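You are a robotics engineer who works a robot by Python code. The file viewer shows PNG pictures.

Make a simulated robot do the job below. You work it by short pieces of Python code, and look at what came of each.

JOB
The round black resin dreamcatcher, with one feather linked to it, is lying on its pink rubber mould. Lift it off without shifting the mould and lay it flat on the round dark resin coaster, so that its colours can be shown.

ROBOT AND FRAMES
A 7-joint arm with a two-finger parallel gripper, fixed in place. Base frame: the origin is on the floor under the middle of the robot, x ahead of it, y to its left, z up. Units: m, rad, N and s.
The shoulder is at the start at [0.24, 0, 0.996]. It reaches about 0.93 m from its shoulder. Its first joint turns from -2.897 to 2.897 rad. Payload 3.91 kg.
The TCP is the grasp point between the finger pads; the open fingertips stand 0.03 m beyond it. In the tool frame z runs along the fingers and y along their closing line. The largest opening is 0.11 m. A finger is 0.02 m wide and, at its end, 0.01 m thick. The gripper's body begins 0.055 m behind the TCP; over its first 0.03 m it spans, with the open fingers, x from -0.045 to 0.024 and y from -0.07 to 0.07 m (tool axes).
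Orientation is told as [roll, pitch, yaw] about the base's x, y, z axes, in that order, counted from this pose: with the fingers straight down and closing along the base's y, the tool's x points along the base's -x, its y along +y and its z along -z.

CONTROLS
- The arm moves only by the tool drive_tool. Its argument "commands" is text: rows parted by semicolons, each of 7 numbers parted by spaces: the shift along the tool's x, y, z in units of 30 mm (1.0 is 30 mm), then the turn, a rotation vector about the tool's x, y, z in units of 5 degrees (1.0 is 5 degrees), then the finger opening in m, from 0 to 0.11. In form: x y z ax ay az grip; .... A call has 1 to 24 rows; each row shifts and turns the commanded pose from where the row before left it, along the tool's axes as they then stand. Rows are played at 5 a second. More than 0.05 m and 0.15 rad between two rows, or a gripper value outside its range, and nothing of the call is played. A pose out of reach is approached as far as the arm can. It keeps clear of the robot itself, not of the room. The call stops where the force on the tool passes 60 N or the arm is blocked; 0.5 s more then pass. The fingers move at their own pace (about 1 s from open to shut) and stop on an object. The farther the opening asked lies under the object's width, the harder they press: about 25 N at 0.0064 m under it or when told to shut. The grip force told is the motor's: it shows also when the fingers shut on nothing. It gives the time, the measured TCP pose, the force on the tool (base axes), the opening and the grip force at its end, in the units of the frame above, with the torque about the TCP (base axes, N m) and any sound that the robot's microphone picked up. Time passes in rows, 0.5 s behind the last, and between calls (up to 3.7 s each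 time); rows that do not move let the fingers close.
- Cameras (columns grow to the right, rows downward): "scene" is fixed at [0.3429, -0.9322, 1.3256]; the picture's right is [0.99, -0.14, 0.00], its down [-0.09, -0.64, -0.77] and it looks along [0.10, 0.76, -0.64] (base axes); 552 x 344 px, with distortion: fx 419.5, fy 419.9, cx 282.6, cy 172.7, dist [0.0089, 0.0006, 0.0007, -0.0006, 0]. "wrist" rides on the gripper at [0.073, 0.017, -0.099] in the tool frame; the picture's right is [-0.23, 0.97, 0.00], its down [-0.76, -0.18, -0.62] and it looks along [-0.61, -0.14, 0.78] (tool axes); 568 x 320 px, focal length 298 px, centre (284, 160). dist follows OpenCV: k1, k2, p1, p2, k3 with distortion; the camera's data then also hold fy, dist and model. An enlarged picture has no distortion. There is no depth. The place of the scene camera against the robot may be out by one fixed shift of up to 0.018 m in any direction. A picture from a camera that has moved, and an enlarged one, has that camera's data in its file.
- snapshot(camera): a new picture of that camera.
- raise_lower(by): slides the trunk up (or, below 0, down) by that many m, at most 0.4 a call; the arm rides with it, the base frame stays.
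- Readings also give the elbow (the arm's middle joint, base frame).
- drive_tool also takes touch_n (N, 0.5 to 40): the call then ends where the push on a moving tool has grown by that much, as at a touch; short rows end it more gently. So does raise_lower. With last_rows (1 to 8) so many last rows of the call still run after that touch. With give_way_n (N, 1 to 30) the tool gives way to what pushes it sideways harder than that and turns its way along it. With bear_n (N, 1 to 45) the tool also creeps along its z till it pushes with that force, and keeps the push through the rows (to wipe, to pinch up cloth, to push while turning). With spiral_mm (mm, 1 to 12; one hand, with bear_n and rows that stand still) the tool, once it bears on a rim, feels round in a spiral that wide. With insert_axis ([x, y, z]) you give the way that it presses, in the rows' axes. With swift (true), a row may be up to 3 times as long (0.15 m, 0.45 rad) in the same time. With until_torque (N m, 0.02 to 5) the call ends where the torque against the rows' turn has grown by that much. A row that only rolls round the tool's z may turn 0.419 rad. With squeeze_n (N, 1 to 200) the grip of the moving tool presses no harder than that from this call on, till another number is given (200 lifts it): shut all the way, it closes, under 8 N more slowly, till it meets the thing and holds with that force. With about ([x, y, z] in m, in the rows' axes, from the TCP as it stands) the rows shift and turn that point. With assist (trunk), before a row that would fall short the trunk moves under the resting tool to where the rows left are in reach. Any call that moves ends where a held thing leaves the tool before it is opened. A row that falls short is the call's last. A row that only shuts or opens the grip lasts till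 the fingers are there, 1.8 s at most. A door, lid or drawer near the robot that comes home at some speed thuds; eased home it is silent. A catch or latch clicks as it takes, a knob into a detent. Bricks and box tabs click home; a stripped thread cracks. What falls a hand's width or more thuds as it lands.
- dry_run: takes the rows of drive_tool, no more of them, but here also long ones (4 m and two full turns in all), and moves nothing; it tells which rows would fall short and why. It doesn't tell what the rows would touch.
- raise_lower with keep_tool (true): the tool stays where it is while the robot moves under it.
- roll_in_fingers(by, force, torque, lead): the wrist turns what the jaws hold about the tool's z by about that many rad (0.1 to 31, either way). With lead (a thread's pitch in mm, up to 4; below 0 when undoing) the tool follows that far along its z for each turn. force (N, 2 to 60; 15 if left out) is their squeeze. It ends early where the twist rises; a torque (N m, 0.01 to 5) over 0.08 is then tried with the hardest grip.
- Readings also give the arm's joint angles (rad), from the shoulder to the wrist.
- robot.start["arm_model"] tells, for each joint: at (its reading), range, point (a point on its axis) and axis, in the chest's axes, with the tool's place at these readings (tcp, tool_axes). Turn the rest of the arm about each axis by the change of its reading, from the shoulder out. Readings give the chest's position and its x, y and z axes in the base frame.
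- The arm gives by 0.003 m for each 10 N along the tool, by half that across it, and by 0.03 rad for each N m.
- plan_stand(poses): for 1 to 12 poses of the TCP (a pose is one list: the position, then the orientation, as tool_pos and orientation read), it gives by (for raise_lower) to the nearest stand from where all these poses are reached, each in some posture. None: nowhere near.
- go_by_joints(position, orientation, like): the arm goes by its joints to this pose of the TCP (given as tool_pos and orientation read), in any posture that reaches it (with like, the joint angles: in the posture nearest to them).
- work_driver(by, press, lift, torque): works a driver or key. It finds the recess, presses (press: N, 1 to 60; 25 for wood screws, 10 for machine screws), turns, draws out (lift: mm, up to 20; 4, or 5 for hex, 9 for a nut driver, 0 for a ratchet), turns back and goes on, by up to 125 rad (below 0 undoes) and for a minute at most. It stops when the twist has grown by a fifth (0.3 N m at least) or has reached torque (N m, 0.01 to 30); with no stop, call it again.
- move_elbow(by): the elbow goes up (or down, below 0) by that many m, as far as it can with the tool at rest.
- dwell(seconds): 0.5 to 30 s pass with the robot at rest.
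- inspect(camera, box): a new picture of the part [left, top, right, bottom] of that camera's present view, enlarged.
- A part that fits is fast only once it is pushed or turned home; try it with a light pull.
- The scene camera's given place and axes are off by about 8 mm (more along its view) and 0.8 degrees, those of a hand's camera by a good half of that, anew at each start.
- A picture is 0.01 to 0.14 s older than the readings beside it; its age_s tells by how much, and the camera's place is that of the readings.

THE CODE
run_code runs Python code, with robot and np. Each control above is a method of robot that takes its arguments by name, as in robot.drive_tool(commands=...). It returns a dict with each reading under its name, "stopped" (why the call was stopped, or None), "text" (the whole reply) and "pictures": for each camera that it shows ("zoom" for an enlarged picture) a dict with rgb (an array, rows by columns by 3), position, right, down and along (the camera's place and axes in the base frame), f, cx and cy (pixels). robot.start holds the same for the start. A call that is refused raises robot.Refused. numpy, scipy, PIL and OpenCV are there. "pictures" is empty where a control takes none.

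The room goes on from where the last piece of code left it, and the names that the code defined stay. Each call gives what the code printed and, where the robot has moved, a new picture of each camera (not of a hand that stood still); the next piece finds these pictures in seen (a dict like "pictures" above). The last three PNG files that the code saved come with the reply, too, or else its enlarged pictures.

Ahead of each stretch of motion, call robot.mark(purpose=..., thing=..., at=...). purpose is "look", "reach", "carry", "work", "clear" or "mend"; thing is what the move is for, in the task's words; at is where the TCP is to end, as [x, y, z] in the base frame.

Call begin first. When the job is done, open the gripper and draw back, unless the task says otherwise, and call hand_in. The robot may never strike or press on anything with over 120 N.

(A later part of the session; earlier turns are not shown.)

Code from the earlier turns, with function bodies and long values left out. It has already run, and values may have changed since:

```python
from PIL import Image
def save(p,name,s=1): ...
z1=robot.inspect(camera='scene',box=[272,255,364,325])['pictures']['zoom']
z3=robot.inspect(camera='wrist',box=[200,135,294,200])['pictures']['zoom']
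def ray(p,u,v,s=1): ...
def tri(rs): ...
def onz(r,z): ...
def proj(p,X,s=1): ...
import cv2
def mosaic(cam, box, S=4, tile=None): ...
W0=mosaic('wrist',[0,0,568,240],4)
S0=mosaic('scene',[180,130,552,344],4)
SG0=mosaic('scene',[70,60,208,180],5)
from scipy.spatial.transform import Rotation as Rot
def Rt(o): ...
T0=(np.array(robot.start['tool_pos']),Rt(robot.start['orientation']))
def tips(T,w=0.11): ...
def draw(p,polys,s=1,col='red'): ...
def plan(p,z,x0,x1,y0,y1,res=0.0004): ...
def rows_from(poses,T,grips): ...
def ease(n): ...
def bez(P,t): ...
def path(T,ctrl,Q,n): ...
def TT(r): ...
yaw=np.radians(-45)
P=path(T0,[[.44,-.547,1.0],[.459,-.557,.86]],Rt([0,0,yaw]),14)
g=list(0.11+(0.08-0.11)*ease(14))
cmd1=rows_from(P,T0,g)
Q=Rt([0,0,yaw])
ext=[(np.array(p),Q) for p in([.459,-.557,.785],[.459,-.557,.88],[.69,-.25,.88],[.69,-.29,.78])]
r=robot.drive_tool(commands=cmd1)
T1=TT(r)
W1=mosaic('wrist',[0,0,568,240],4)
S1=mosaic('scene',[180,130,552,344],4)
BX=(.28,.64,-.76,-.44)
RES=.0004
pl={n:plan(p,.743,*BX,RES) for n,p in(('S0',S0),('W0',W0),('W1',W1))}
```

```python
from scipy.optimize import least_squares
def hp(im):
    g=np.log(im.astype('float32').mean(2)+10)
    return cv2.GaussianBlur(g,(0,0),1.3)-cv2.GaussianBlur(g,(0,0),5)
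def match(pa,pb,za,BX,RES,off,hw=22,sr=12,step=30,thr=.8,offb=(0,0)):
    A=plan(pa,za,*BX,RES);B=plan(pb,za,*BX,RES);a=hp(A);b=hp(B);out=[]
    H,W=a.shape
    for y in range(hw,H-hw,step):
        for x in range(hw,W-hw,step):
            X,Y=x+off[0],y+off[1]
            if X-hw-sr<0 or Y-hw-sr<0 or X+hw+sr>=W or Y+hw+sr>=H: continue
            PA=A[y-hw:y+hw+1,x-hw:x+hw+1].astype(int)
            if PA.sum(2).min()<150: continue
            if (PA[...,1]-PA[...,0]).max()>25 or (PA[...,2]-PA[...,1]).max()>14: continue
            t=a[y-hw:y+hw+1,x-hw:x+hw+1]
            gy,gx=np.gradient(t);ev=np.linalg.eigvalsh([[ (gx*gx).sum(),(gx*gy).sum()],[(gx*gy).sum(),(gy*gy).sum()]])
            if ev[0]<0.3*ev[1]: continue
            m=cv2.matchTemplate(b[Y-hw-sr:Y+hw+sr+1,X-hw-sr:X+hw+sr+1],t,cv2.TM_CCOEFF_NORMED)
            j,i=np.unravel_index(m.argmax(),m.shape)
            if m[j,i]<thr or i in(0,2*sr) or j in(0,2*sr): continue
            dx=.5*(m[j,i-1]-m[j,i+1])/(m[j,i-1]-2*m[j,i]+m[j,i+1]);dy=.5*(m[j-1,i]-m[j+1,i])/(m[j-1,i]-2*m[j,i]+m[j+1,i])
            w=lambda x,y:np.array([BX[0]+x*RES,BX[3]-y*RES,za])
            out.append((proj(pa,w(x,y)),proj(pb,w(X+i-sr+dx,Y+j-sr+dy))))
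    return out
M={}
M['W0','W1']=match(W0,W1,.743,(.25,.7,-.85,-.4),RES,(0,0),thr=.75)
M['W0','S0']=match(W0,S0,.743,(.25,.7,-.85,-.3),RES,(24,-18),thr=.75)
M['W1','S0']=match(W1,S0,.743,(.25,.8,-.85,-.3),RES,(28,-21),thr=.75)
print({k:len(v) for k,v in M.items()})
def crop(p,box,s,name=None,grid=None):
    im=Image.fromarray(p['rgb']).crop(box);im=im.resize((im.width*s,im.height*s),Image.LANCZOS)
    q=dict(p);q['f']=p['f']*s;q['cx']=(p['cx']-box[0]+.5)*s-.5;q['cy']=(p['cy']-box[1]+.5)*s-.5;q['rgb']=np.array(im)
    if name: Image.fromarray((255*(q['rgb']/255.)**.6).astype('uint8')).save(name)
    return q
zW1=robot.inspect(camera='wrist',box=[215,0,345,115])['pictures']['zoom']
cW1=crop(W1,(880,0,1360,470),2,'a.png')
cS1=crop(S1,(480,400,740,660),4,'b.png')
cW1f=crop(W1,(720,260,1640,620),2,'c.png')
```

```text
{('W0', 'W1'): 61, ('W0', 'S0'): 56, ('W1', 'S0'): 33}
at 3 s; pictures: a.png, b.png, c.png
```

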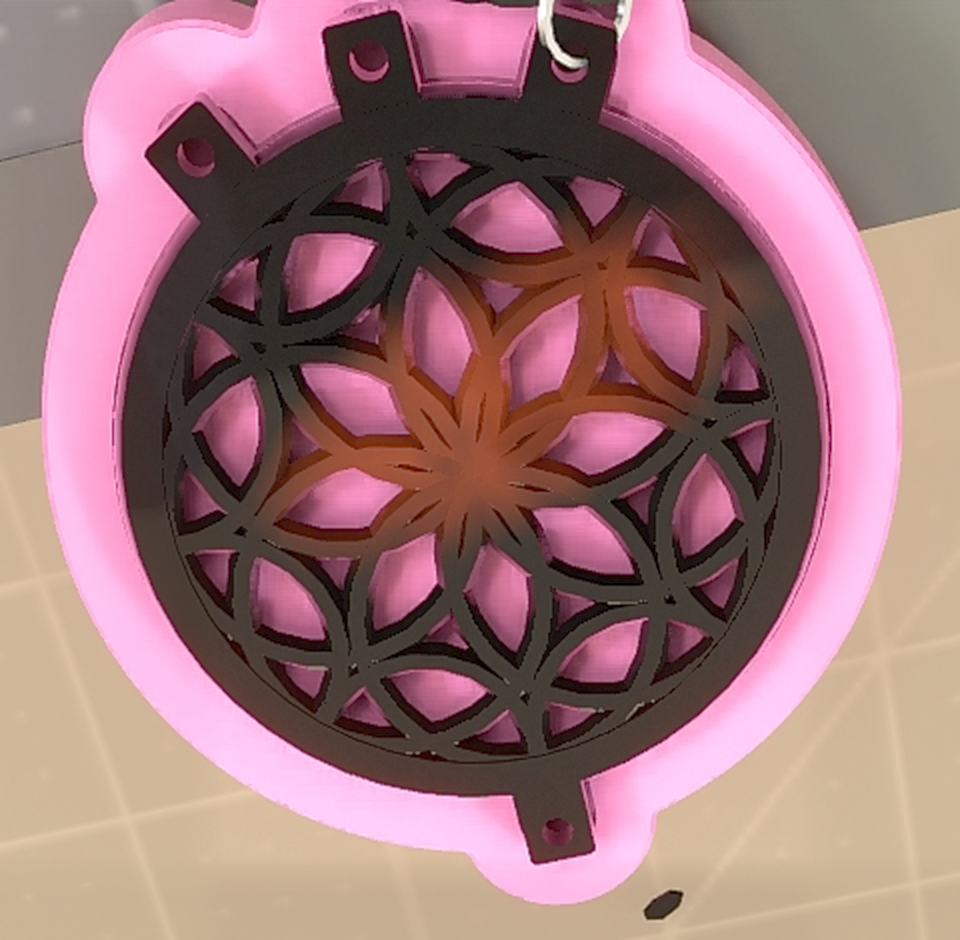

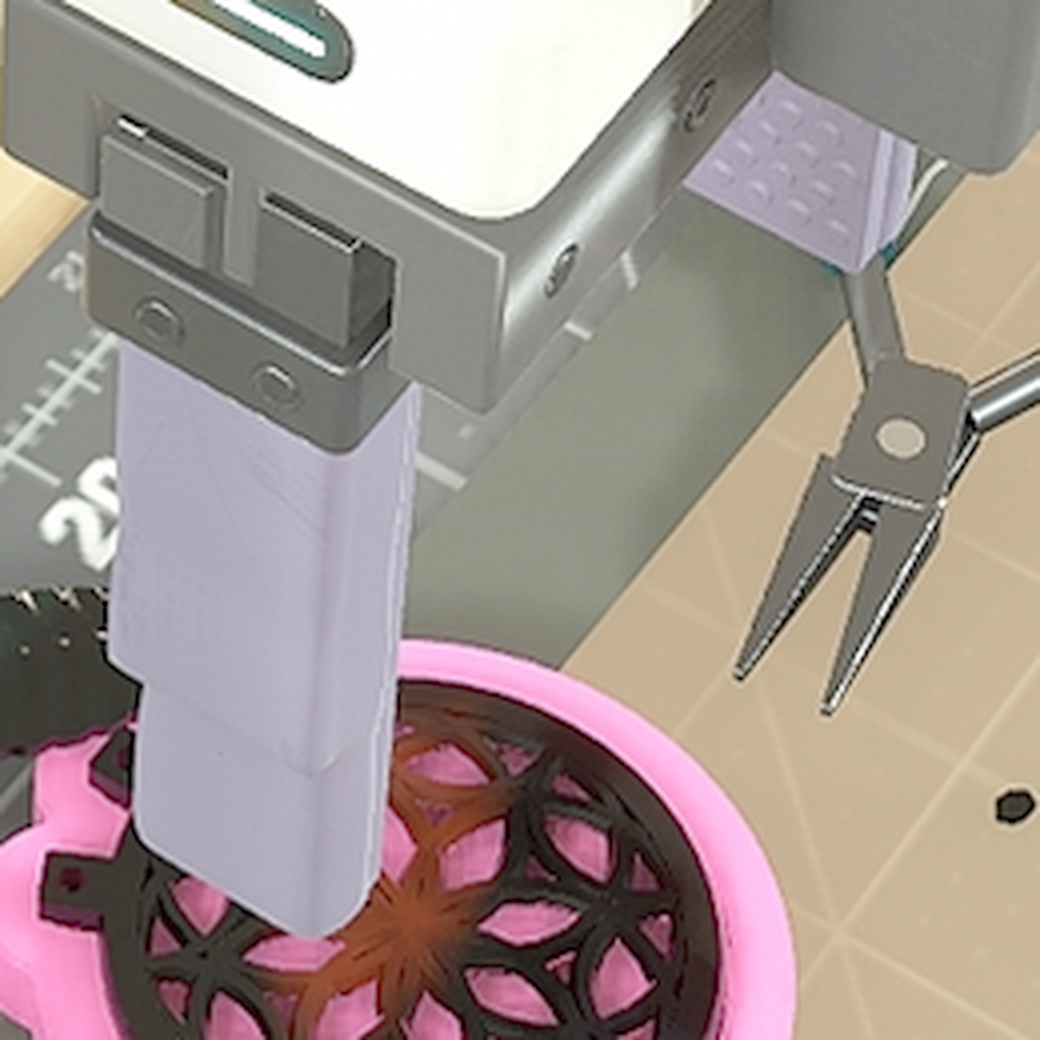

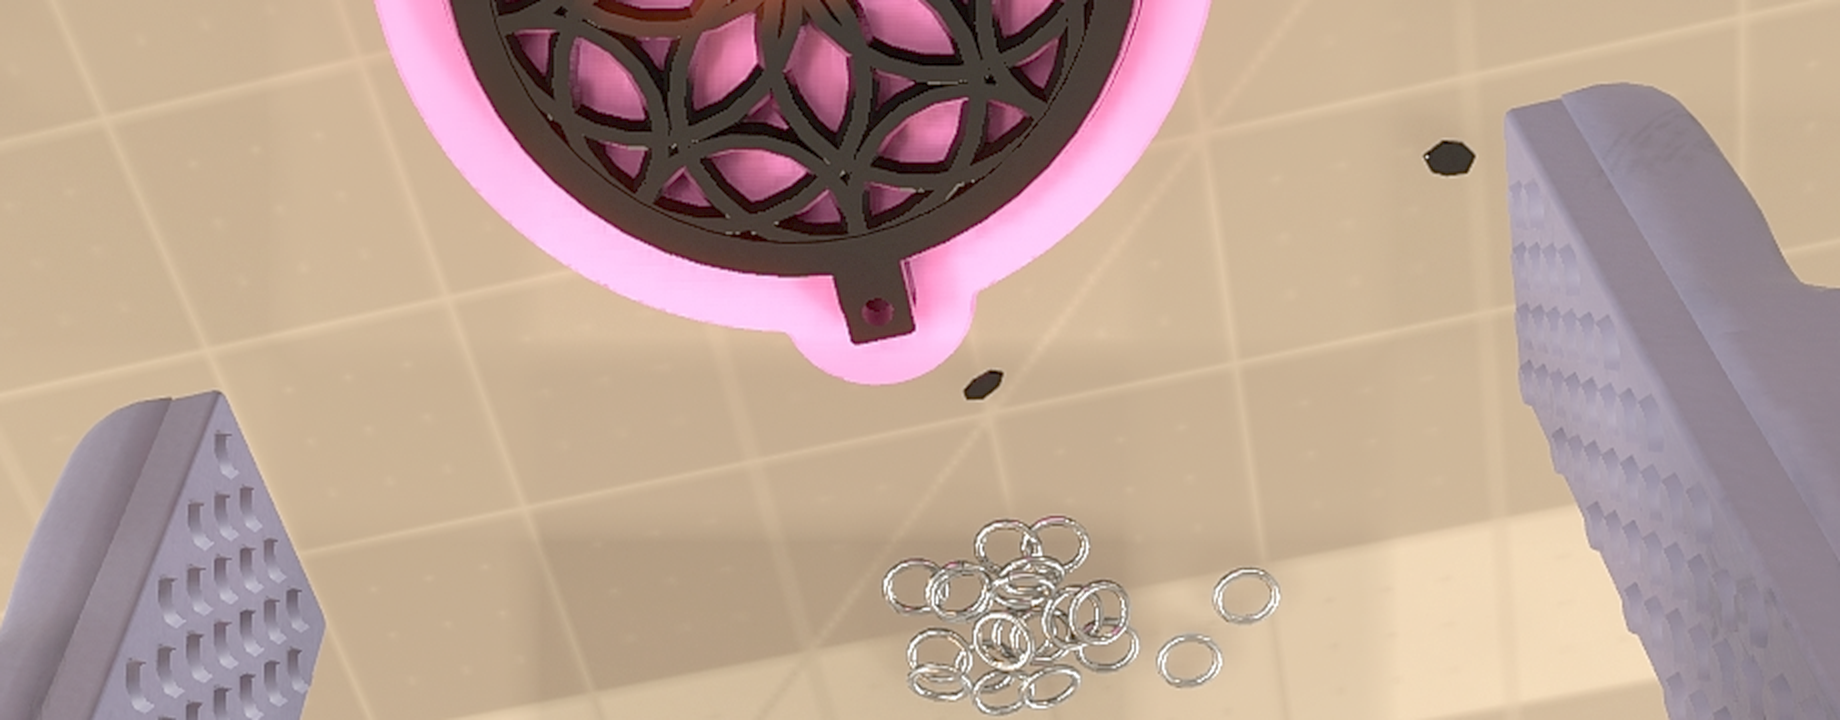

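```python
def corr(p,x):
    Rc=np.stack([p['right'],p['down'],p['along']],1)
    u,_,vt=np.linalg.svd(Rc);Rc=u@vt
    q=dict(p);q['position']=np.array(p['position'])+Rc@x[:3]
    Rn=Rc@Rot.from_rotvec(x[3:6]).as_matrix()
    q['right'],q['down'],q['along']=Rn.T;return q
def un(u,v,x0,y0,s): return ((u+.5)/s-.5+x0,(v+.5)/s-.5+y0)
# (picture, kind, T, width, side, xsign, uv, sigma px)
FO=[(cW1f,'w',T1,.0819,-1,1,(219,390),4),(cW1f,'w',T1,.0819,-1,-1,(327,625),5),(cW1f,'w',T1,.0819,1,1,(1505,111),4),(cW1f,'w',T1,.0819,1,-1,(1520,395),6),
(W0,'w',T0,.11,-1,1,un(333,192,600,400,2.5),2),(W0,'w',T0,.11,-1,-1,un(476,482,600,400,2.5),3),(W0,'w',T0,.11,1,1,un(174,176,1520,220,2.5),2),(W0,'w',T0,.11,1,-1,un(173,524,1520,220,2.5),3),
(cS1,'s',T1,.0819,1,1,(681,185),6),(cS1,'s',T1,.0819,1,-1,(853,277),6),(SG0,'s',T0,.11,1,1,(378,231),2),(SG0,'s',T0,.11,1,-1,(448,227),2)]
PTS={'centre':[(z1,'s',(625,325),2),(z3,'w',(538,385),2),(cW1,'w',(474,475),1)],
'top':[(z1,'s',(819,442),2),(z3,'w',(445,513),2),(cW1,'w',(557,831),1)],
't1':[(z1,'s',(417,298),2),(z3,'w',(534,238),2),(cW1,'w',(196,156),1)],
't2':[(z1,'s',(452,224),2),(z3,'w',(625,260),2),(cW1,'w',(368,61),1)]}
PIC={'W0':W0,'W1':W1,'S0':S0}
EXTRA=lambda x:[]
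def C(p,k,x): return corr(p,x[:6] if k.lower()=='w' else x[6:12])
def resid(x,show=False):
    r=list(x[:3]/.003)+list(x[3:6]/.005)+list(x[6:9]/.01)+list(x[9:12]/.01)
    zt=x[12];hwid,tz,dw=x[13:16]
    r+=[(hwid-.01)/.0005,(tz-.03)/.0007,dw/.002]
    for (a,b),L in M.items():
        pa,pb=C(PIC[a],a[0],x),C(PIC[b],b[0],x)
        e=np.array([(onz(ray(pa,*u),zt)-onz(ray(pb,*v),zt))[:2] for u,v in L])
        if show: print(a,b,np.median(e,0)*1e3,np.median(np.abs(e),0)*1e3)
        r+=list(e.ravel()/.0005)
    for p,k,T,w,s,sx,uv,sg in FO:
        X=T[0]+T[1]@np.array([sx*hwid,s*(w+dw)/2,tz]);e=proj(C(p,k,x),X)-uv
        if show: print('finger',k,e)
        r+=list(e/sg)
    for n,L in PTS.items():
        X,e=tri([ray(C(p,k,x),*uv,s) for p,k,uv,s in L]);r+=list(np.array(e)/.0003)
        if show: print(n,X,np.array(e)*1e3)
    return np.array(r+EXTRA(x))
x0=np.r_[np.zeros(12),.743,.01,.03,0]
sol=least_squares(resid,x0,loss='soft_l1',x_scale=.003);X=sol.x
print(X);resid(X,True);print(np.sqrt(np.diag(np.linalg.inv(sol.jac.T@sol.jac))))
```

```text
[-0.0024  0.004  -0.0111  0.0012  0.0063  0.0008 -0.0024  0.001  -0.0043
  0.003  -0.0094  0.0088  0.7512  0.0099  0.0302  0.003 ]
W0 W1 [-0.     -0.0469] [0.0574 0.0866]
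W0 S0 [-0.0248  0.0093] [0.0801 0.0523]
W1 S0 [ 0.036  -0.0291] [0.1365 0.1565]
finger w [-41.1314  -2.5288]
finger w [-40.3817   3.3105]
finger w [-10.0435   0.5585]
finger w [-9.7756 -4.0715]
finger w [ 4.0444 -1.9494]
finger w [ 4.7429 -3.1073]
finger w [3.7418 3.277 ]
finger w [2.7805 3.8282]
finger s [-18.1067 -16.974 ]
finger s [-11.2923 -13.3951]
finger s [5.4215 1.1282]
finger s [ 3.2208 -0.2674]
centre [ 0.4521 -0.5553  0.7646] [0.1411 0.3555 0.4256]
top [ 0.477  -0.5805  0.7648] [0.1612 0.0573 0.1386]
t1 [ 0.4202 -0.5457  0.7649] [0.0816 0.0721 0.1173]
t2 [ 0.4283 -0.5324  0.7647] [0.0506 0.1129 0.1216]
[0.0004 0.0005 0.001  0.0005 0.0009 0.0013 0.0017 0.0012 0.0007 0.0014
 0.0024 0.0013 0.001  0.0002 0.0007 0.0009]
at 3 s; pictures: none, as the robot has not moved
```

```python
for p,k,T,w,s,sx,uv,sg in FO:
    if k=='w':
        o,d=ray(p,*uv);o=T[1].T@(o-T[0]);d=T[1].T@d
        print(w,s,sx,onz((o,d),.03),o)
for p,T in((W0,T0),(W1,T1)):
    print(T[1].T@np.stack([p['right'],p['down'],p['along']],1))
sn=robot.snapshot(camera='wrist');print(sn['text']);print({a:b for a,b in sn['pictures']['wrist'].items() if a!='rgb'});print({a:b for a,b in r['pictures']['wrist'].items() if a!='rgb'})
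```

```text
0.0819 -1 1 [ 0.0105 -0.0349  0.03  ] [ 0.0722  0.0169 -0.0956]
0.0819 -1 -1 [-0.0073 -0.0346  0.03  ] [ 0.0722  0.0169 -0.0956]
0.0819 1 1 [0.011  0.0413 0.03  ] [ 0.0722  0.0169 -0.0956]
0.0819 1 -1 [-0.0074  0.0413  0.03  ] [ 0.0722  0.0169 -0.0956]
0.11 -1 1 [ 0.0111 -0.0511  0.03  ] [ 0.0743  0.0156 -0.0992]
0.11 -1 -1 [-0.0073 -0.0514  0.03  ] [ 0.0743  0.0156 -0.0992]
0.11 1 1 [0.0117 0.0531 0.03  ] [ 0.0743  0.0156 -0.0992]
0.11 1 -1 [-0.0063  0.0531  0.03  ] [ 0.0743  0.0156 -0.0992]
[[-0.2269 -0.7623 -0.6061]
 [ 0.9739 -0.1767 -0.1424]
 [ 0.0013 -0.6226  0.7826]]
[[-0.2232 -0.7619 -0.608 ]
 [ 0.9747 -0.175  -0.1385]
 [-0.0009 -0.6235  0.7818]]
taken
{'position': array([ 0.4194, -0.495 ,  0.9582]), 'right': array([ 0.8474,  0.5309, -0.0002]), 'down': array([ 0.4168, -0.665 ,  0.6197]), 'along': array([ 0.3289, -0.5253, -0.7848]), 'f': 297.6, 'cx': 284.0, 'cy': 160.0, 'age_s': 0.024}
Traceback (most recent call last):
  File "code10", line 8, in <module>
    sn=robot.snapshot(camera='wrist');print(sn['text']);print({a:b for a,b in sn['pictures']['wrist'].items() if a!='rgb'});print({a:b for a,b in r['pictures']['wrist'].items() if a!='rgb'})
                                                                                                                                                  ~~~~~~~~~~~~~^^^^^^^^^
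KeyError: 'wrist'
at 3 s; pictures: none, as the robot has not moved
```

```python
print(sn.keys())
def camR(p):
    u,_,vt=np.linalg.svd(np.stack([p['right'],p['down'],p['along']],1));return u@vt
RtC=Rot.from_matrix([T0[1].T@camR(W0),Rt([0,0,yaw]).T@camR(W1)]).mean().as_matrix()
print(RtC,Rt([0,0,yaw]).T@camR(W1))
tC=np.array([.0733,.0167,-.099])
def Tcam(p):
    R=camR(p)@RtC.T;return (np.array(p['position'])-R@tC,R)
T0c,T1c=Tcam(W0),Tcam(W1);print(T0c,T1c)
FO=[(p,k,T1c if T is T1 else T0c,.08 if w<.1 else w,s,sx,uv,sg) for p,k,T,w,s,sx,uv,sg in FO]
for p,k,T,w,s,sx,uv,sg in FO:
    if k=='w':
        o,d=ray(p,*uv);o=T[1].T@(o-T[0]);d=T[1].T@d
        print(w,s,sx,onz((o,d),.03))
sol=least_squares(resid,x0,loss='soft_l1',x_scale=.003);X=sol.x
print(X);resid(X,True);print(np.sqrt(np.diag(np.linalg.inv(sol.jac.T@sol.jac))))
```

```text
dict_keys(['stopped', 'text', 'taken', 'pictures'])
[[-0.2254 -0.7636 -0.605 ]
 [ 0.9743 -0.1761 -0.1406]
 [ 0.0008 -0.6212  0.7837]] [[-0.2238 -0.7649 -0.604 ]
 [ 0.9746 -0.1755 -0.1389]
 [ 0.0002 -0.6197  0.7848]]
(array([ 0.2175, -0.4302,  1.0381]), array([[-1.    ,  0.0016,  0.0026],
       [ 0.0016,  1.    , -0.001 ],
       [-0.0027, -0.001 , -1.    ]])) (array([ 0.4595, -0.5584,  0.8591]), array([[-0.7082,  0.706 , -0.0005],
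       [ 0.706 ,  0.7082,  0.0019],
       [ 0.0016,  0.001 , -1.    ]]))
0.08 -1 1 [ 0.0105 -0.0367  0.03  ]
0.08 -1 -1 [-0.0076 -0.0365  0.03  ]
0.08 1 1 [0.011  0.0414 0.03  ]
0.08 1 -1 [-0.0078  0.0413  0.03  ]
0.11 -1 1 [ 0.0104 -0.0496  0.03  ]
0.11 -1 -1 [-0.0079 -0.0498  0.03  ]
0.11 1 1 [0.0111 0.0543 0.03  ]
0.11 1 -1 [-0.0069  0.0544  0.03  ]
[-0.003   0.0037 -0.01    0.002   0.0064  0.002  -0.0031  0.0024 -0.0039
  0.0032 -0.0084  0.0094  0.75    0.0099  0.0302  0.0032]
W0 W1 [-0.0153 -0.0425] [0.0667 0.1187]
W0 S0 [-0.0054 -0.0107] [0.0887 0.0514]
W1 S0 [0.0075 0.0417] [0.1473 0.1785]
finger w [ 2.6487 -4.8989]
finger w [-0.1955 -0.8467]
finger w [-11.1078   4.2974]
finger w [-9.7661 -3.4214]
finger w [-7.505  -1.8941]
finger w [-5.3985 -1.3252]
finger w [2.4708 0.7742]
finger w [1.5661 3.521 ]
finger s [-7.8551  0.9498]
finger s [-0.0581  4.1208]
finger s [ 1.5965 -1.2761]
finger s [-0.1881 -2.7693]
centre [ 0.4518 -0.5559  0.7635] [0.1251 0.3443 0.3988]
top [ 0.4766 -0.5811  0.7637] [0.1851 0.0399 0.1735]
t1 [ 0.4199 -0.5462  0.7638] [0.1179 0.0998 0.17  ]
t2 [ 0.428  -0.5329  0.7636] [0.0875 0.1247 0.1527]
[0.0002 0.0005 0.0007 0.0004 0.0005 0.0011 0.0016 0.0011 0.0007 0.0014
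 0.0024 0.0008 0.0009 0.0001 0.0007 0.0005]
at 3 s; pictures: none, as the robot has not moved
```

```python
def resid(x,show=False):
    r=list(x[:3]/.003)+list(x[3:6]/.005)+list(x[6:9]/.01)+list(x[9:12]/.01)
    zt=x[12];hwid,tz=x[13:15];dws={.11:x[15],.08:x[16]}
    r+=[(hwid-.01)/.001,(tz-.03)/.0005,x[15]/.005,x[16]/.005]
    for (a,b),L in M.items():
        pa,pb=C(PIC[a],a[0],x),C(PIC[b],b[0],x)
        e=np.array([(onz(ray(pa,*u),zt)-onz(ray(pb,*v),zt))[:2] for u,v in L])
        if show: print(a,b,np.median(e,0)*1e3,np.median(np.abs(e),0)*1e3)
        e=e.ravel()/.0005
        r+=list(0.5*e/(1+e*e)**.4)
    for p,k,T,w,s,sx,uv,sg in FO:
        X=T[0]+T[1]@np.array([sx*hwid,s*(w+dws[w])/2,tz]);e=proj(C(p,k,x),X)-uv
        if show: print('finger',k,e)
        r+=list(e/sg)
    for n,L in PTS.items():
        X,e=tri([ray(C(p,k,x),*uv,s) for p,k,uv,s in L]);r+=list(np.array(e)/.0003)
        if show: print(n,X,np.array(e)*1e3)
    return np.array(r+EXTRA(x))
x0=np.r_[np.zeros(12),.743,.01,.03,0,0]
sol=least_squares(resid,x0,x_scale=.003);X=sol.x
print(X);resid(X,True);print(np.sqrt(np.diag(np.linalg.inv(sol.jac.T@sol.jac))))
```

```text
[-0.0034  0.0035 -0.0095  0.0019  0.0064  0.0037 -0.005   0.0008 -0.0041
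  0.0005 -0.0057  0.01    0.7496  0.0098  0.0303  0.0018  0.0038]
W0 W1 [-0.0774 -0.0891] [0.1306 0.1749]
W0 S0 [ 0.0795 -0.0512] [0.1047 0.0741]
W1 S0 [-0.031   0.0772] [0.1608 0.1509]
finger w [ 1.2661 -2.0714]
finger w [-1.4921  0.778 ]
finger w [-0.148   2.3037]
finger w [ 0.7135 -6.2175]
finger w [-1.3749 -1.7583]
finger w [ 0.3176 -1.6013]
finger w [-0.1862  1.3023]
finger w [-0.6841  3.4045]
finger s [-5.4367 -3.4592]
finger s [ 1.1668 -1.0679]
finger s [ 1.2327 -0.0504]
finger s [-0.8381 -1.549 ]
centre [ 0.4517 -0.5562  0.7631] [0.1273 0.3183 0.3771]
top [ 0.4765 -0.5814  0.7633] [0.1961 0.0771 0.1762]
t1 [ 0.4198 -0.5464  0.7635] [0.0845 0.093  0.1295]
t2 [ 0.428  -0.5332  0.7633] [0.0621 0.1007 0.1072]
[0.0002 0.0004 0.0007 0.0007 0.0007 0.0014 0.0022 0.0018 0.0008 0.0026
 0.0032 0.001  0.0007 0.0001 0.0005 0.0005 0.0004]
at 3 s; pictures: none, as the robot has not moved
```

```python
def circ(c,r,z): t=np.linspace(0,2*np.pi,120);return np.stack([c[0]+r*np.cos(t),c[1]+r*np.sin(t),np.full_like(t,z)],1)
def fitc(P):
    P=np.array(P)[:,:2];s=least_squares(lambda v:np.linalg.norm(P-v[:2],axis=1)-v[2],np.r_[P.mean(0),.03]);return s.x,np.abs(s.fun).max()
cw=C(cW1,'w',X)
dc=fitc([onz(ray(cw,*uv),.7633) for uv in[(124,460),(823,450),(470,796),(300,748),(700,711),(170,610),(790,590)]]);print(dc)
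mc=fitc([onz(ray(cw,*uv),.7595) for uv in[(43,440),(902,430),(400,843),(200,748),(750,757),(90,620),(865,600)]]);print(mc)
zs=robot.inspect(camera='scene',box=[290,272,362,317])['pictures']['zoom']
q=crop(C(zs,'s',X),(0,0,552,344),3,'a.png')
q['rgb']=(255*(q['rgb']/255.)**.6).astype('uint8')
draw(q,[circ(dc[0],dc[0][2],.7633),circ(dc[0],dc[0][2],.7593),circ(mc[0],mc[0][2],.7593),circ(mc[0],mc[0][2],.7496)],col='cyan').save('b.png')
```

```text
(array([ 0.452 , -0.5567,  0.03  ]), np.float64(0.0002489953984996206))
(array([ 0.4522, -0.557 ,  0.0376]), np.float64(0.000361300913680869))
at 3 s; pictures: a.png, b.png
```

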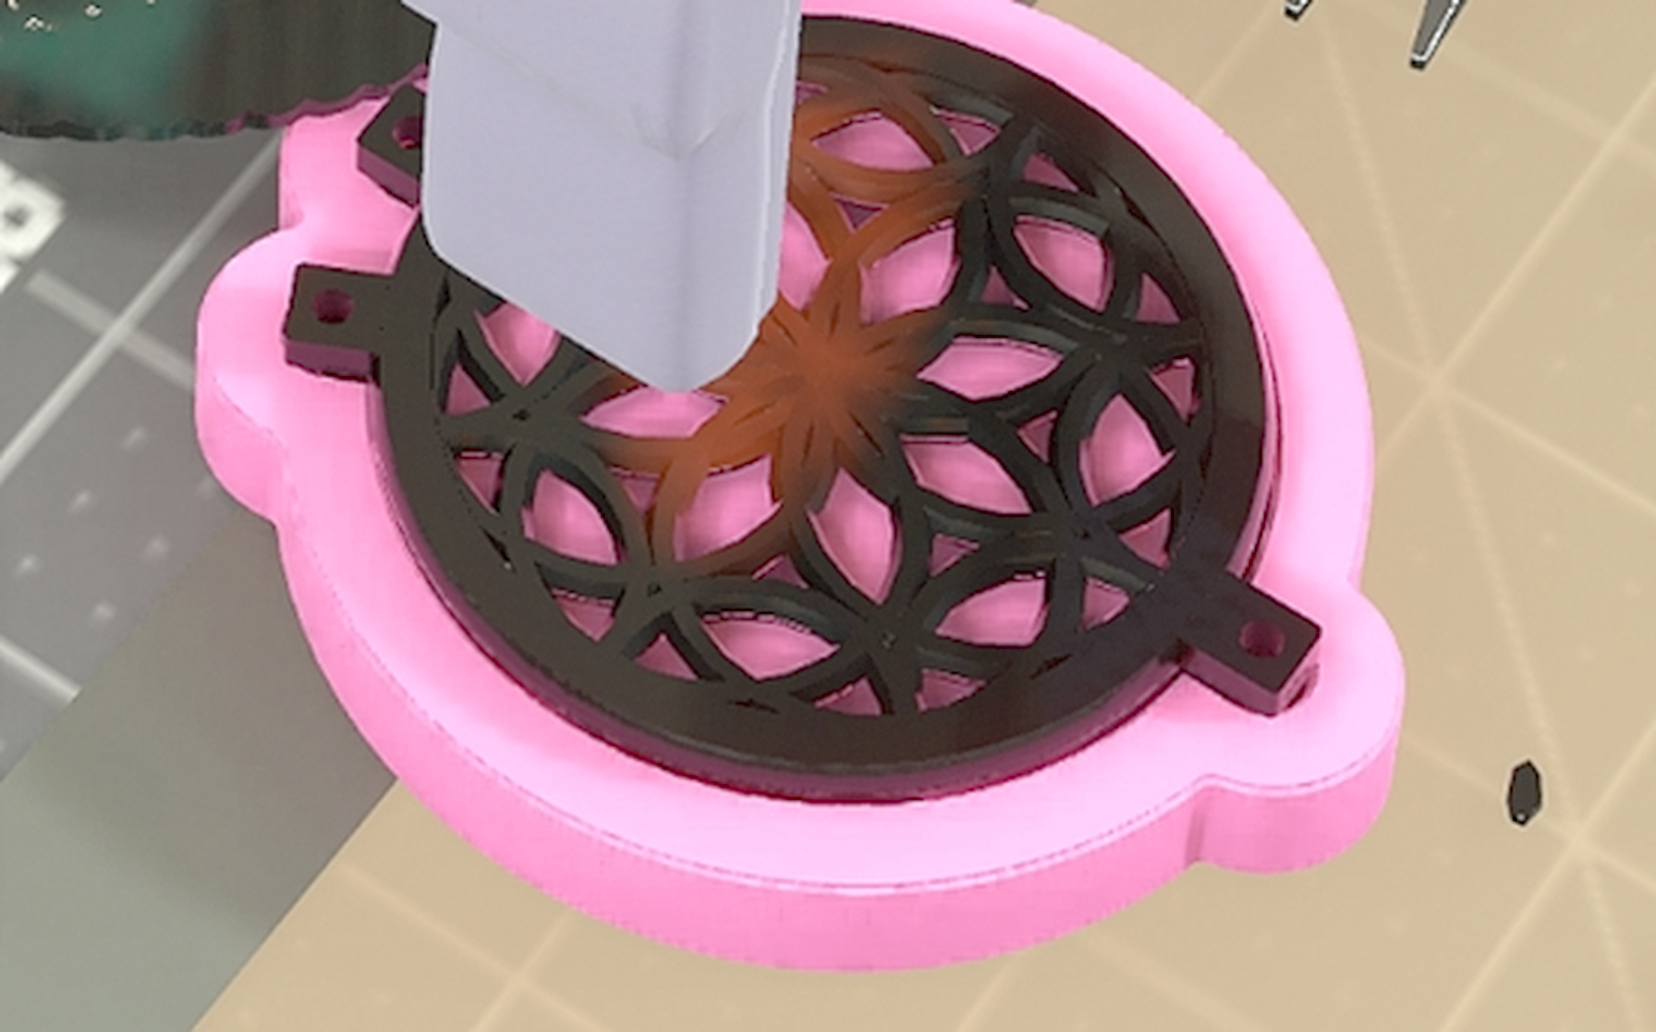

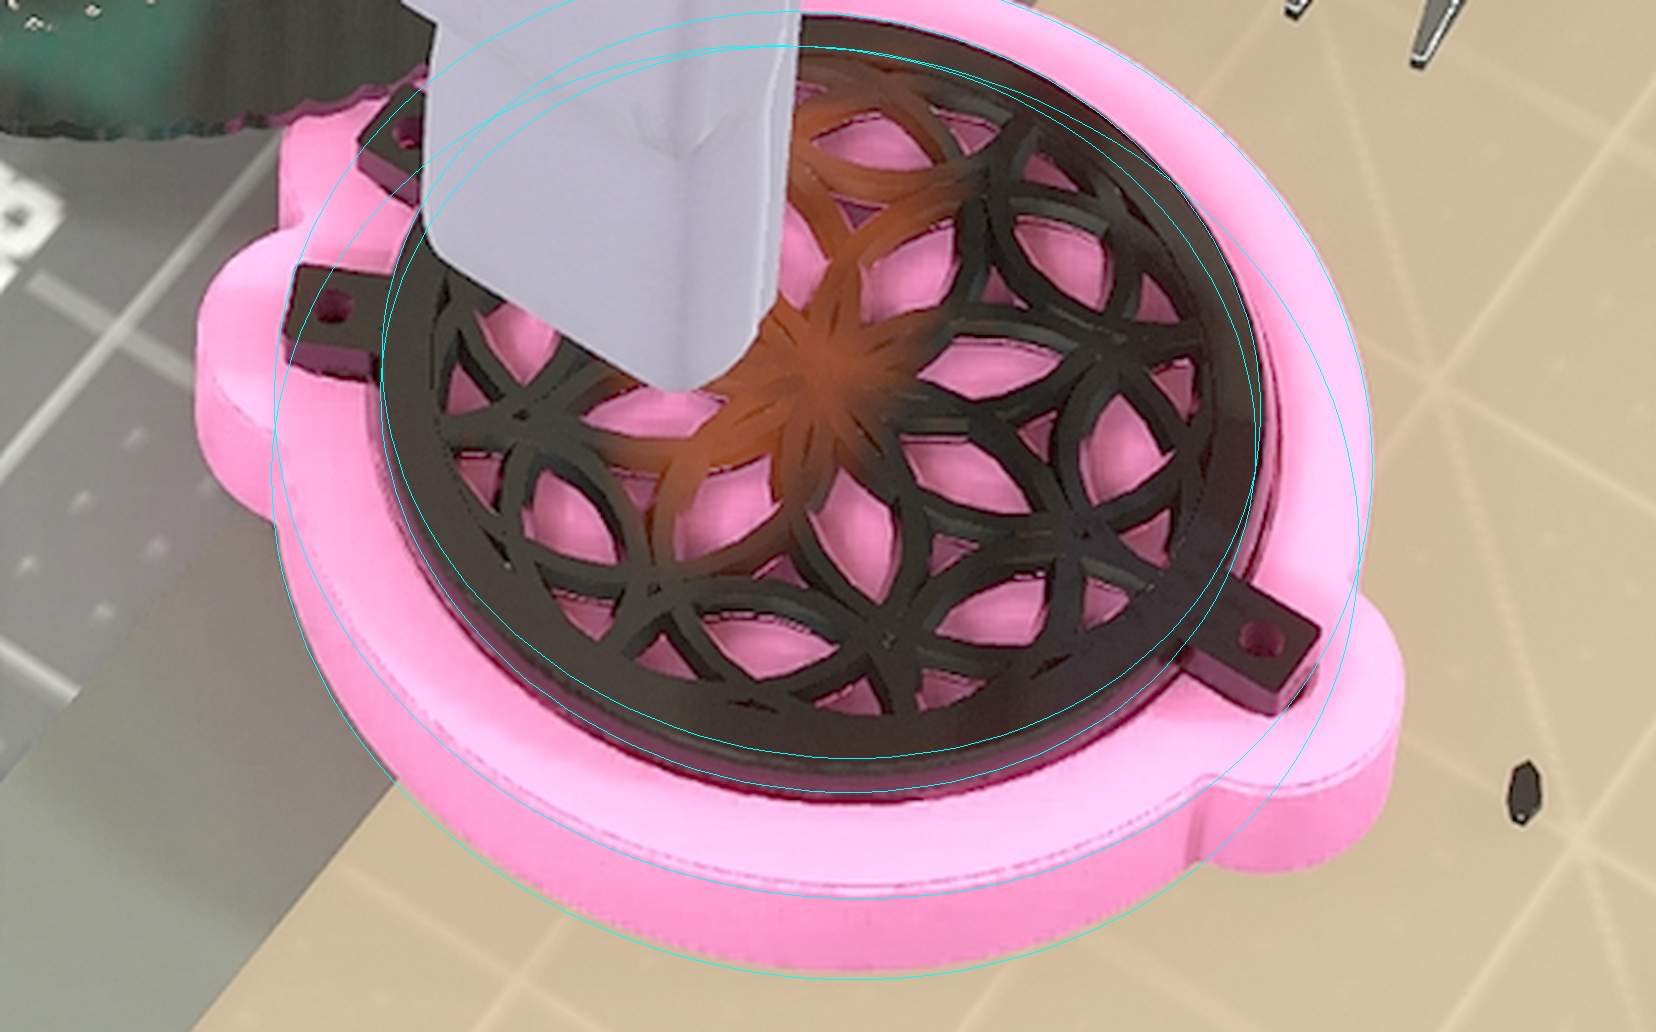

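```python
robot.mark(purpose='reach',thing='round black resin dreamcatcher',at=[.452,-.5566,.7905])
P=path(T1c,[[.452,-.5566,.83],[.452,-.5566,.801]],Q,7);P+=[P[-1]]
g=list(.08+(.066-.08)*ease(4))+[.066]*4
r=robot.drive_tool(commands=rows_from(P,T1c,g));print(r['text'])
W2=mosaic('wrist',[100,0,468,200],4)
S2=mosaic('scene',[260,240,398,326],4)
T2c=Tcam(W2);print(T2c)
cW2=crop(W2,(330,150,1130,700),2,'a.png')
zs=robot.inspect(camera='scene',box=[280,262,372,320])['pictures']['zoom'];cS2=crop(zs,(0,0,552,344),3,'b.png')
```

```text
time: 5.0
tool_pos: [0.452, -0.5545, 0.803]
orientation: [-0.005, 0.002, -0.783]
force: [0.1, -0.2, -0.8]
moment: [0.03, -0.06, -0.03]
gripper_width: 0.0649
grip_force: 0.1
joint angles: [0.499, 1.583, 1.559, 1.408, 1.557, 1.581, 2.016]
elbow: [0.539, -0.2007, 1.0032]
joints allow a turn about the tool's z of: [0.873, -5.061]
trunk travel left (down, up): [-0.511, 0.171]
chest position: [0.1407, -0.0008, 0.9988]
chest axes: [[1.0, 0.0, 0.0], [0.0, 1.0, 0.0], [0.0, 0.0, 1.0]]
(array([ 0.4525, -0.555 ,  0.8026]), array([[-0.7068,  0.7074, -0.0023],
       [ 0.7074,  0.7068, -0.0046],
       [-0.0016, -0.0049, -1.    ]]))
at 5 s; pictures: scene, wrist, a.png, b.png
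```

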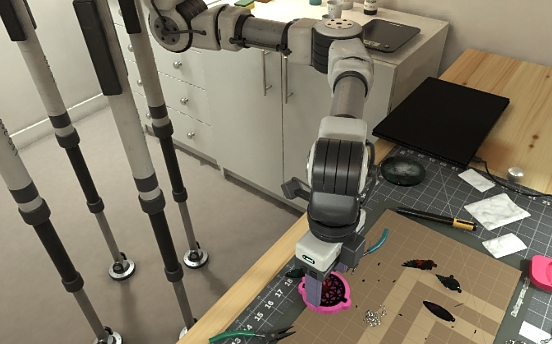

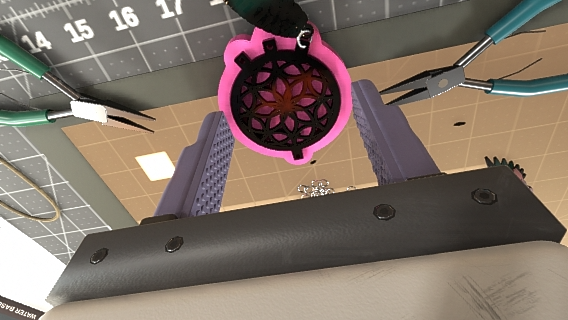

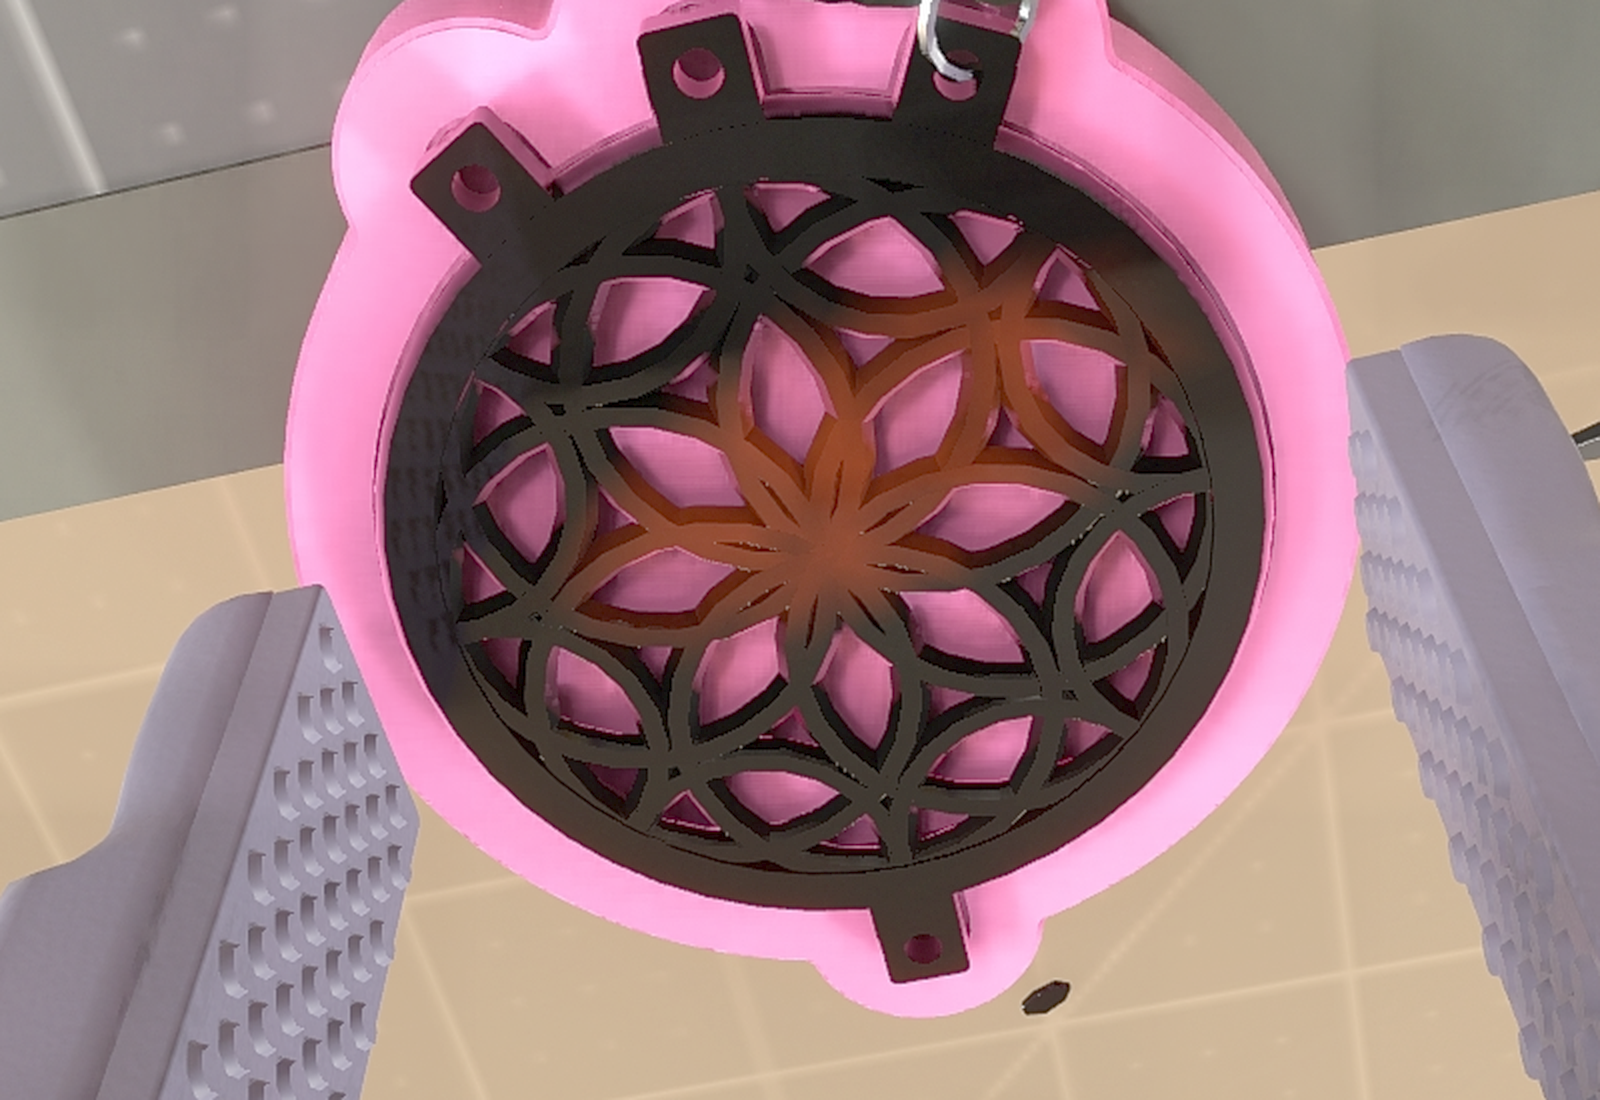

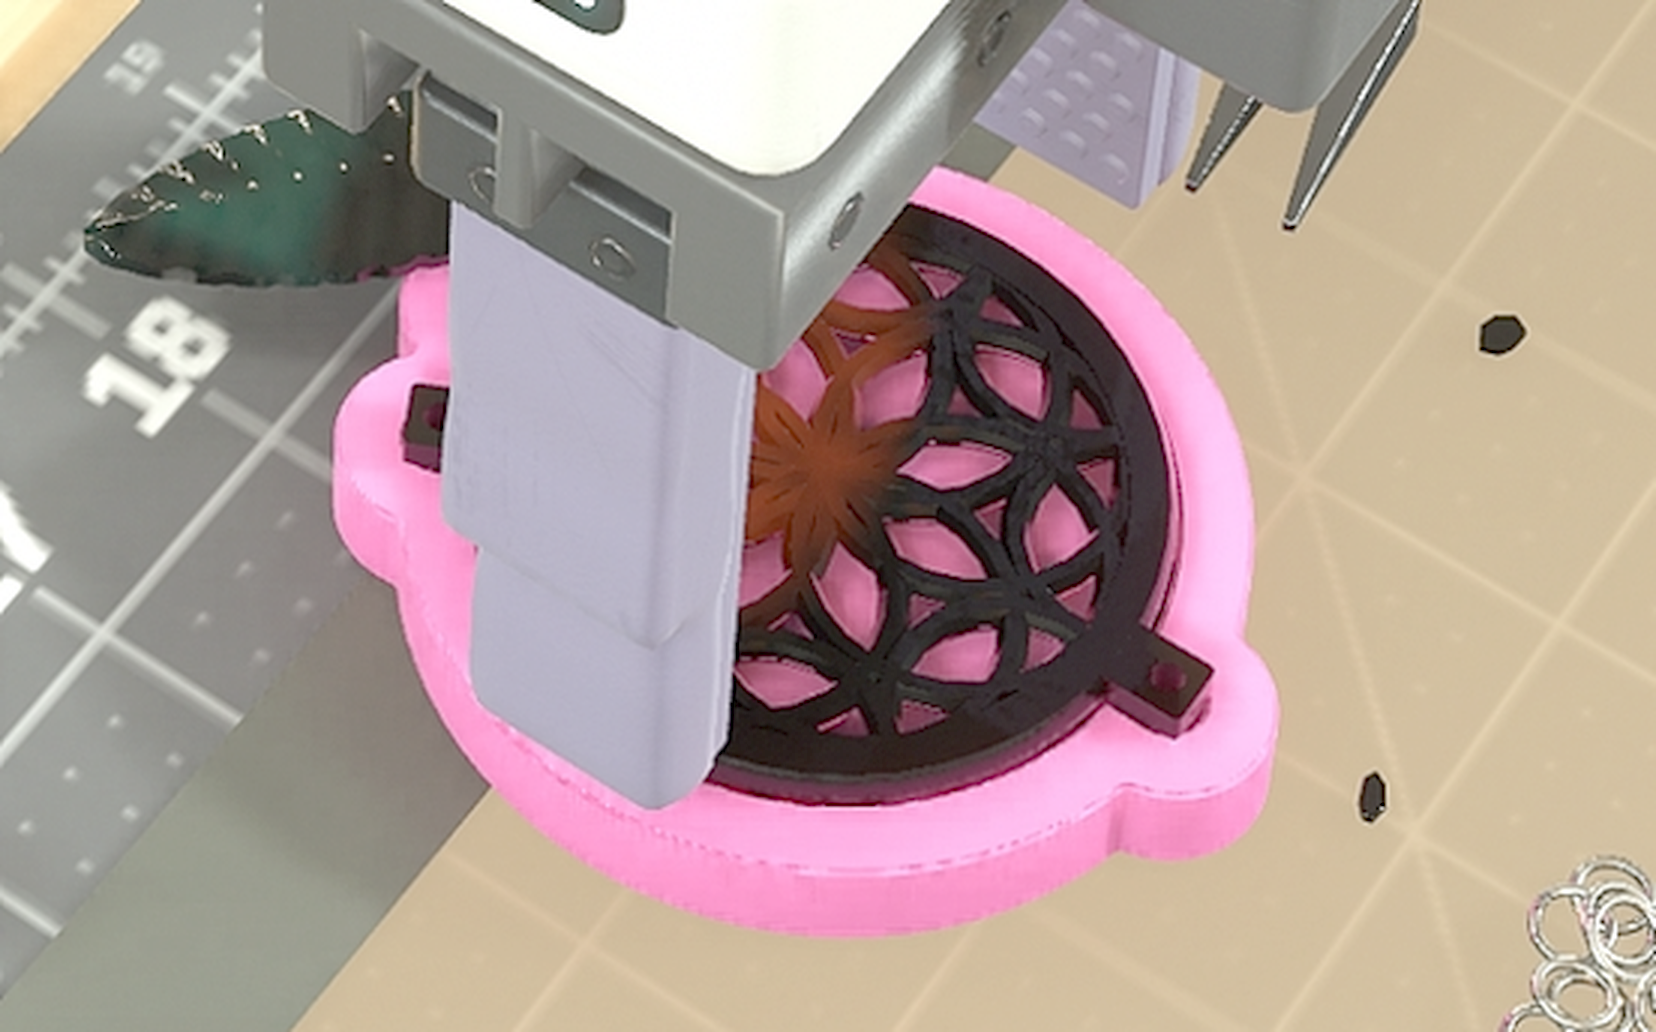

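```python
PIC['W2']=W2
def matchc(a,b,box,thr=.75):
    return match(C(PIC[a],a[0],X),C(PIC[b],b[0],X),X[12],box,.0003,(0,0),thr=thr,hw=26)
M['W2','W1']=matchc('W2','W1',(.3,.65,-.7,-.4));M['W2','S0']=matchc('W2','S0',(.3,.65,-.7,-.4));M['W2','W0']=matchc('W2','W0',(.3,.65,-.7,-.4))
print({k:len(v) for k,v in M.items()})
FO2=[(cW2,'w',T2c,.065,-1,1,(321,584),4),(cW2,'w',T2c,.065,-1,-1,(420,824),5),(cW2,'w',T2c,.065,1,1,(1345,362),4),(cW2,'w',T2c,.065,1,-1,(1368,642),7),(cS2,'s',T2c,.065,1,-1,(1137,211),4)]
for n,uv in(('centre',(831,551)),('top',(923,948)),('t1',(476,188)),('t2',(698,74))): PTS[n]=PTS[n][:3]+[(cW2,'w',uv,1)]
# per-stop pose noise as extra unknowns
STOPS=[T0c,T1c,T2c]
def stop_of(p): return int(np.argmin([np.linalg.norm(T[0]+T[1]@tC-p['position']) for T in STOPS]))
def Tn(i,x):
    d=x[18+6*i:24+6*i];return (STOPS[i][0]+d[:3],Rot.from_rotvec(d[3:]).as_matrix()@STOPS[i][1])
def C2(p,k,x):
    if k.lower()=='s': return corr(p,x[6:12])
    T=Tn(stop_of(p),x);q=dict(p);q['position']=T[0]+T[1]@tC;q['right'],q['down'],q['along']=(T[1]@RtC).T
    return corr(q,x[:6])
def onzv(p,uv,z):
    d=p['along']+np.outer((uv[:,0]-p['cx'])/p['f'],p['right'])+np.outer((uv[:,1]-p['cy'])/p['f'],p['down'])
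    return p['position']+d*((z-p['position'][2])/d[:,2])[:,None]
def resid2(x,show=False):
    r=list(x[:3]/[.003,.003,.006])+list(x[3:6]/.005)+list(x[6:9]/.01)+list(x[9:12]/.01)
    zt=x[12];hwid,tz=x[13:15]
    r+=[(hwid-.01)/.001,(tz-.03)/.0003]+list(x[15:18]/.005)+list((x[18:].reshape(-1,6)/([.0005]*3+[.002]*3)).ravel())
    for (a,b),L in M.items():
        if not L: continue
        L=np.array(L);e=(onzv(C2(PIC[a],a[0],x),L[:,0],zt)-onzv(C2(PIC[b],b[0],x),L[:,1],zt))[:,:2]
        if show: print(a,b,np.median(e,0)*1e3,np.median(np.abs(e),0)*1e3)
        e=e.ravel()/.0004;r+=list(0.6*e/(1+e*e)**.4)
    for p,k,T,w,s,sx,uv,sg in FO+FO2:
        i=[T is S for S in STOPS].index(True);T=Tn(i,x)
        e=proj(C2(p,k,x),T[0]+T[1]@np.array([sx*hwid,s*(w+x[15+i])/2,tz]))-uv
        if show: print('finger',i,k,e)
        r+=list(e/sg)
    for n,L in PTS.items():
        rs=[ray(C2(p,k,x),*uv,s) for p,k,uv,s in L];Y,e=tri(rs)
        for o,d in rs: r+=list(np.cross(Y-o,d)/.0002)
        if show: print(n,Y,np.array(e)*1e3)
    return np.array(r)
sol=least_squares(resid2,np.r_[X,0,np.zeros(18)],x_scale=.002);X2=sol.x
print(X2);resid2(X2,True)
zt_=np.mean([tri([ray(C2(p,k,X2),*uv,s) for p,k,uv,s in PTS[n]])[0][2] for n in('top','t1','t2')])
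cw=C2(cW2,'w',X2)
dc=fitc([onz(ray(cw,*uv),zt_) for uv in[(385,520),(1262,520),(800,908),(600,852),(1100,810),(450,720),(1225,660),(830,116),(1100,205)]]);print(dc,zt_)
T=Tn(2,X2);print(T, np.r_[dc[0][:2],zt_]-(T[0]+T[1]@[0,0,.03]), T[1].T@(np.r_[dc[0][:2],zt_]-T[0]))
```

```text
{('W0', 'W1'): 61, ('W0', 'S0'): 56, ('W1', 'S0'): 33, ('W2', 'W1'): 15, ('W2', 'S0'): 18, ('W2', 'W0'): 16}
[-0.0029  0.0036 -0.0098  0.0014  0.0037  0.0039 -0.0043  0.0021 -0.002
  0.0032 -0.0071  0.0115  0.7514  0.0099  0.03    0.0019  0.0038  0.0018
  0.0003  0.0002 -0.0001  0.0011 -0.0005  0.0007 -0.0004  0.0001  0.0006
 -0.0001  0.001  -0.0002  0.0001 -0.0003 -0.0005 -0.0001  0.0002  0.0012]
W0 W1 [-0.0018 -0.0132] [0.0539 0.0723]
W0 S0 [ 0.0203 -0.0122] [0.0577 0.0474]
W1 S0 [0.029 0.055] [0.118  0.1564]
W2 W1 [-0.006  -0.0629] [0.0601 0.0629]
W2 S0 [-0.0268  0.055 ] [0.0374 0.0602]
W2 W0 [-0.0555  0.0463] [0.0586 0.0662]
finger 1 w [ 1.0417 -1.3955]
finger 1 w [-0.9577  1.9052]
finger 1 w [-0.8212  2.0612]
finger 1 w [ 0.7061 -5.4793]
finger 0 w [-1.4324 -1.3543]
finger 0 w [ 0.6322 -1.0089]
finger 0 w [-0.1684  1.0127]
finger 0 w [-0.3879  3.6691]
finger 1 s [-1.6716 -1.5094]
finger 1 s [6.4827 1.3739]
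finger 0 s [0.3753 0.4615]
finger 0 s [-1.3263 -1.2208]
finger 2 w [ 1.005  -1.5657]
finger 2 w [0.0768 0.2461]
finger 2 w [-0.5375  1.0408]
finger 2 w [ 3.3637 -6.7784]
finger 2 s [-0.4063 -1.1898]
centre [ 0.451  -0.5559  0.7647] [0.2059 0.366  0.3687 0.2238]
top [ 0.4756 -0.581   0.765 ] [0.165  0.085  0.1225 0.064 ]
t1 [ 0.4192 -0.5461  0.7651] [0.067  0.0492 0.0625 0.055 ]
t2 [ 0.4273 -0.5329  0.7649] [0.0207 0.0557 0.0332 0.0258]
(array([ 0.4508, -0.5564,  0.0298]), np.float64(0.00031531346491029885)) 0.7649885457743674
(array([ 0.4526, -0.5553,  0.8021]), array([[-0.7077,  0.7066, -0.0025],
       [ 0.7066,  0.7076, -0.0047],
       [-0.0016, -0.0051, -1.    ]])) [-0.0017 -0.0009 -0.0072] [ 0.0006 -0.0019  0.0372]
at 5 s; pictures: none, as the robot has not moved
```

```python
T=Tn(2,X2)
tg=np.array([.4508,-.5563,T[0][2]-.0098])
P=[(np.array([.4514,-.556,T[0][2]-.002]),Q),(np.r_[tg[:2],T[0][2]-.0045],Q),(np.r_[tg[:2],T[0][2]-.007],Q),(np.r_[tg[:2],T[0][2]-.0088],Q),(tg,Q)]
r=robot.drive_tool(commands=rows_from(P,T,[.066]*5),touch_n=3);print(r['text'],r['stopped'])
W3=mosaic('wrist',[100,0,468,200],4)
T3c=Tcam(W3);print(T3c)
cW3=crop(W3,(330,150,1130,700),2,'a.png')
zs=robot.inspect(camera='scene',box=[280,262,372,320])['pictures']['zoom'];cS3=crop(zs,(0,0,552,344),3,'b.png')
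```

```text
time: 6.4
tool_pos: [0.4492, -0.5574, 0.7942]
orientation: [0.005, -0.001, -0.793]
force: [0.7, -0.1, 2.6]
moment: [-0.05, 0.03, -0.02]
gripper_width: 0.0648
grip_force: 0.0
joint angles: [0.513, 1.576, 1.573, 1.401, 1.567, 1.574, 2.019]
elbow: [0.5361, -0.2068, 0.9975]
joints allow a turn about the tool's z of: [0.873, -4.887]
trunk travel left (down, up): [-0.511, 0.171]
chest position: [0.1407, -0.0007, 0.9988]
chest axes: [[1.0, 0.0, 0.0], [0.0, 1.0, -0.0001], [0.0, 0.0001, 1.0]] None
(array([ 0.4488, -0.5579,  0.7935]), array([[-0.7002,  0.714 ,  0.0049],
       [ 0.714 ,  0.7002,  0.002 ],
       [-0.002 ,  0.0049, -1.    ]]))
at 6 s; pictures: scene, wrist, a.png, b.png
```

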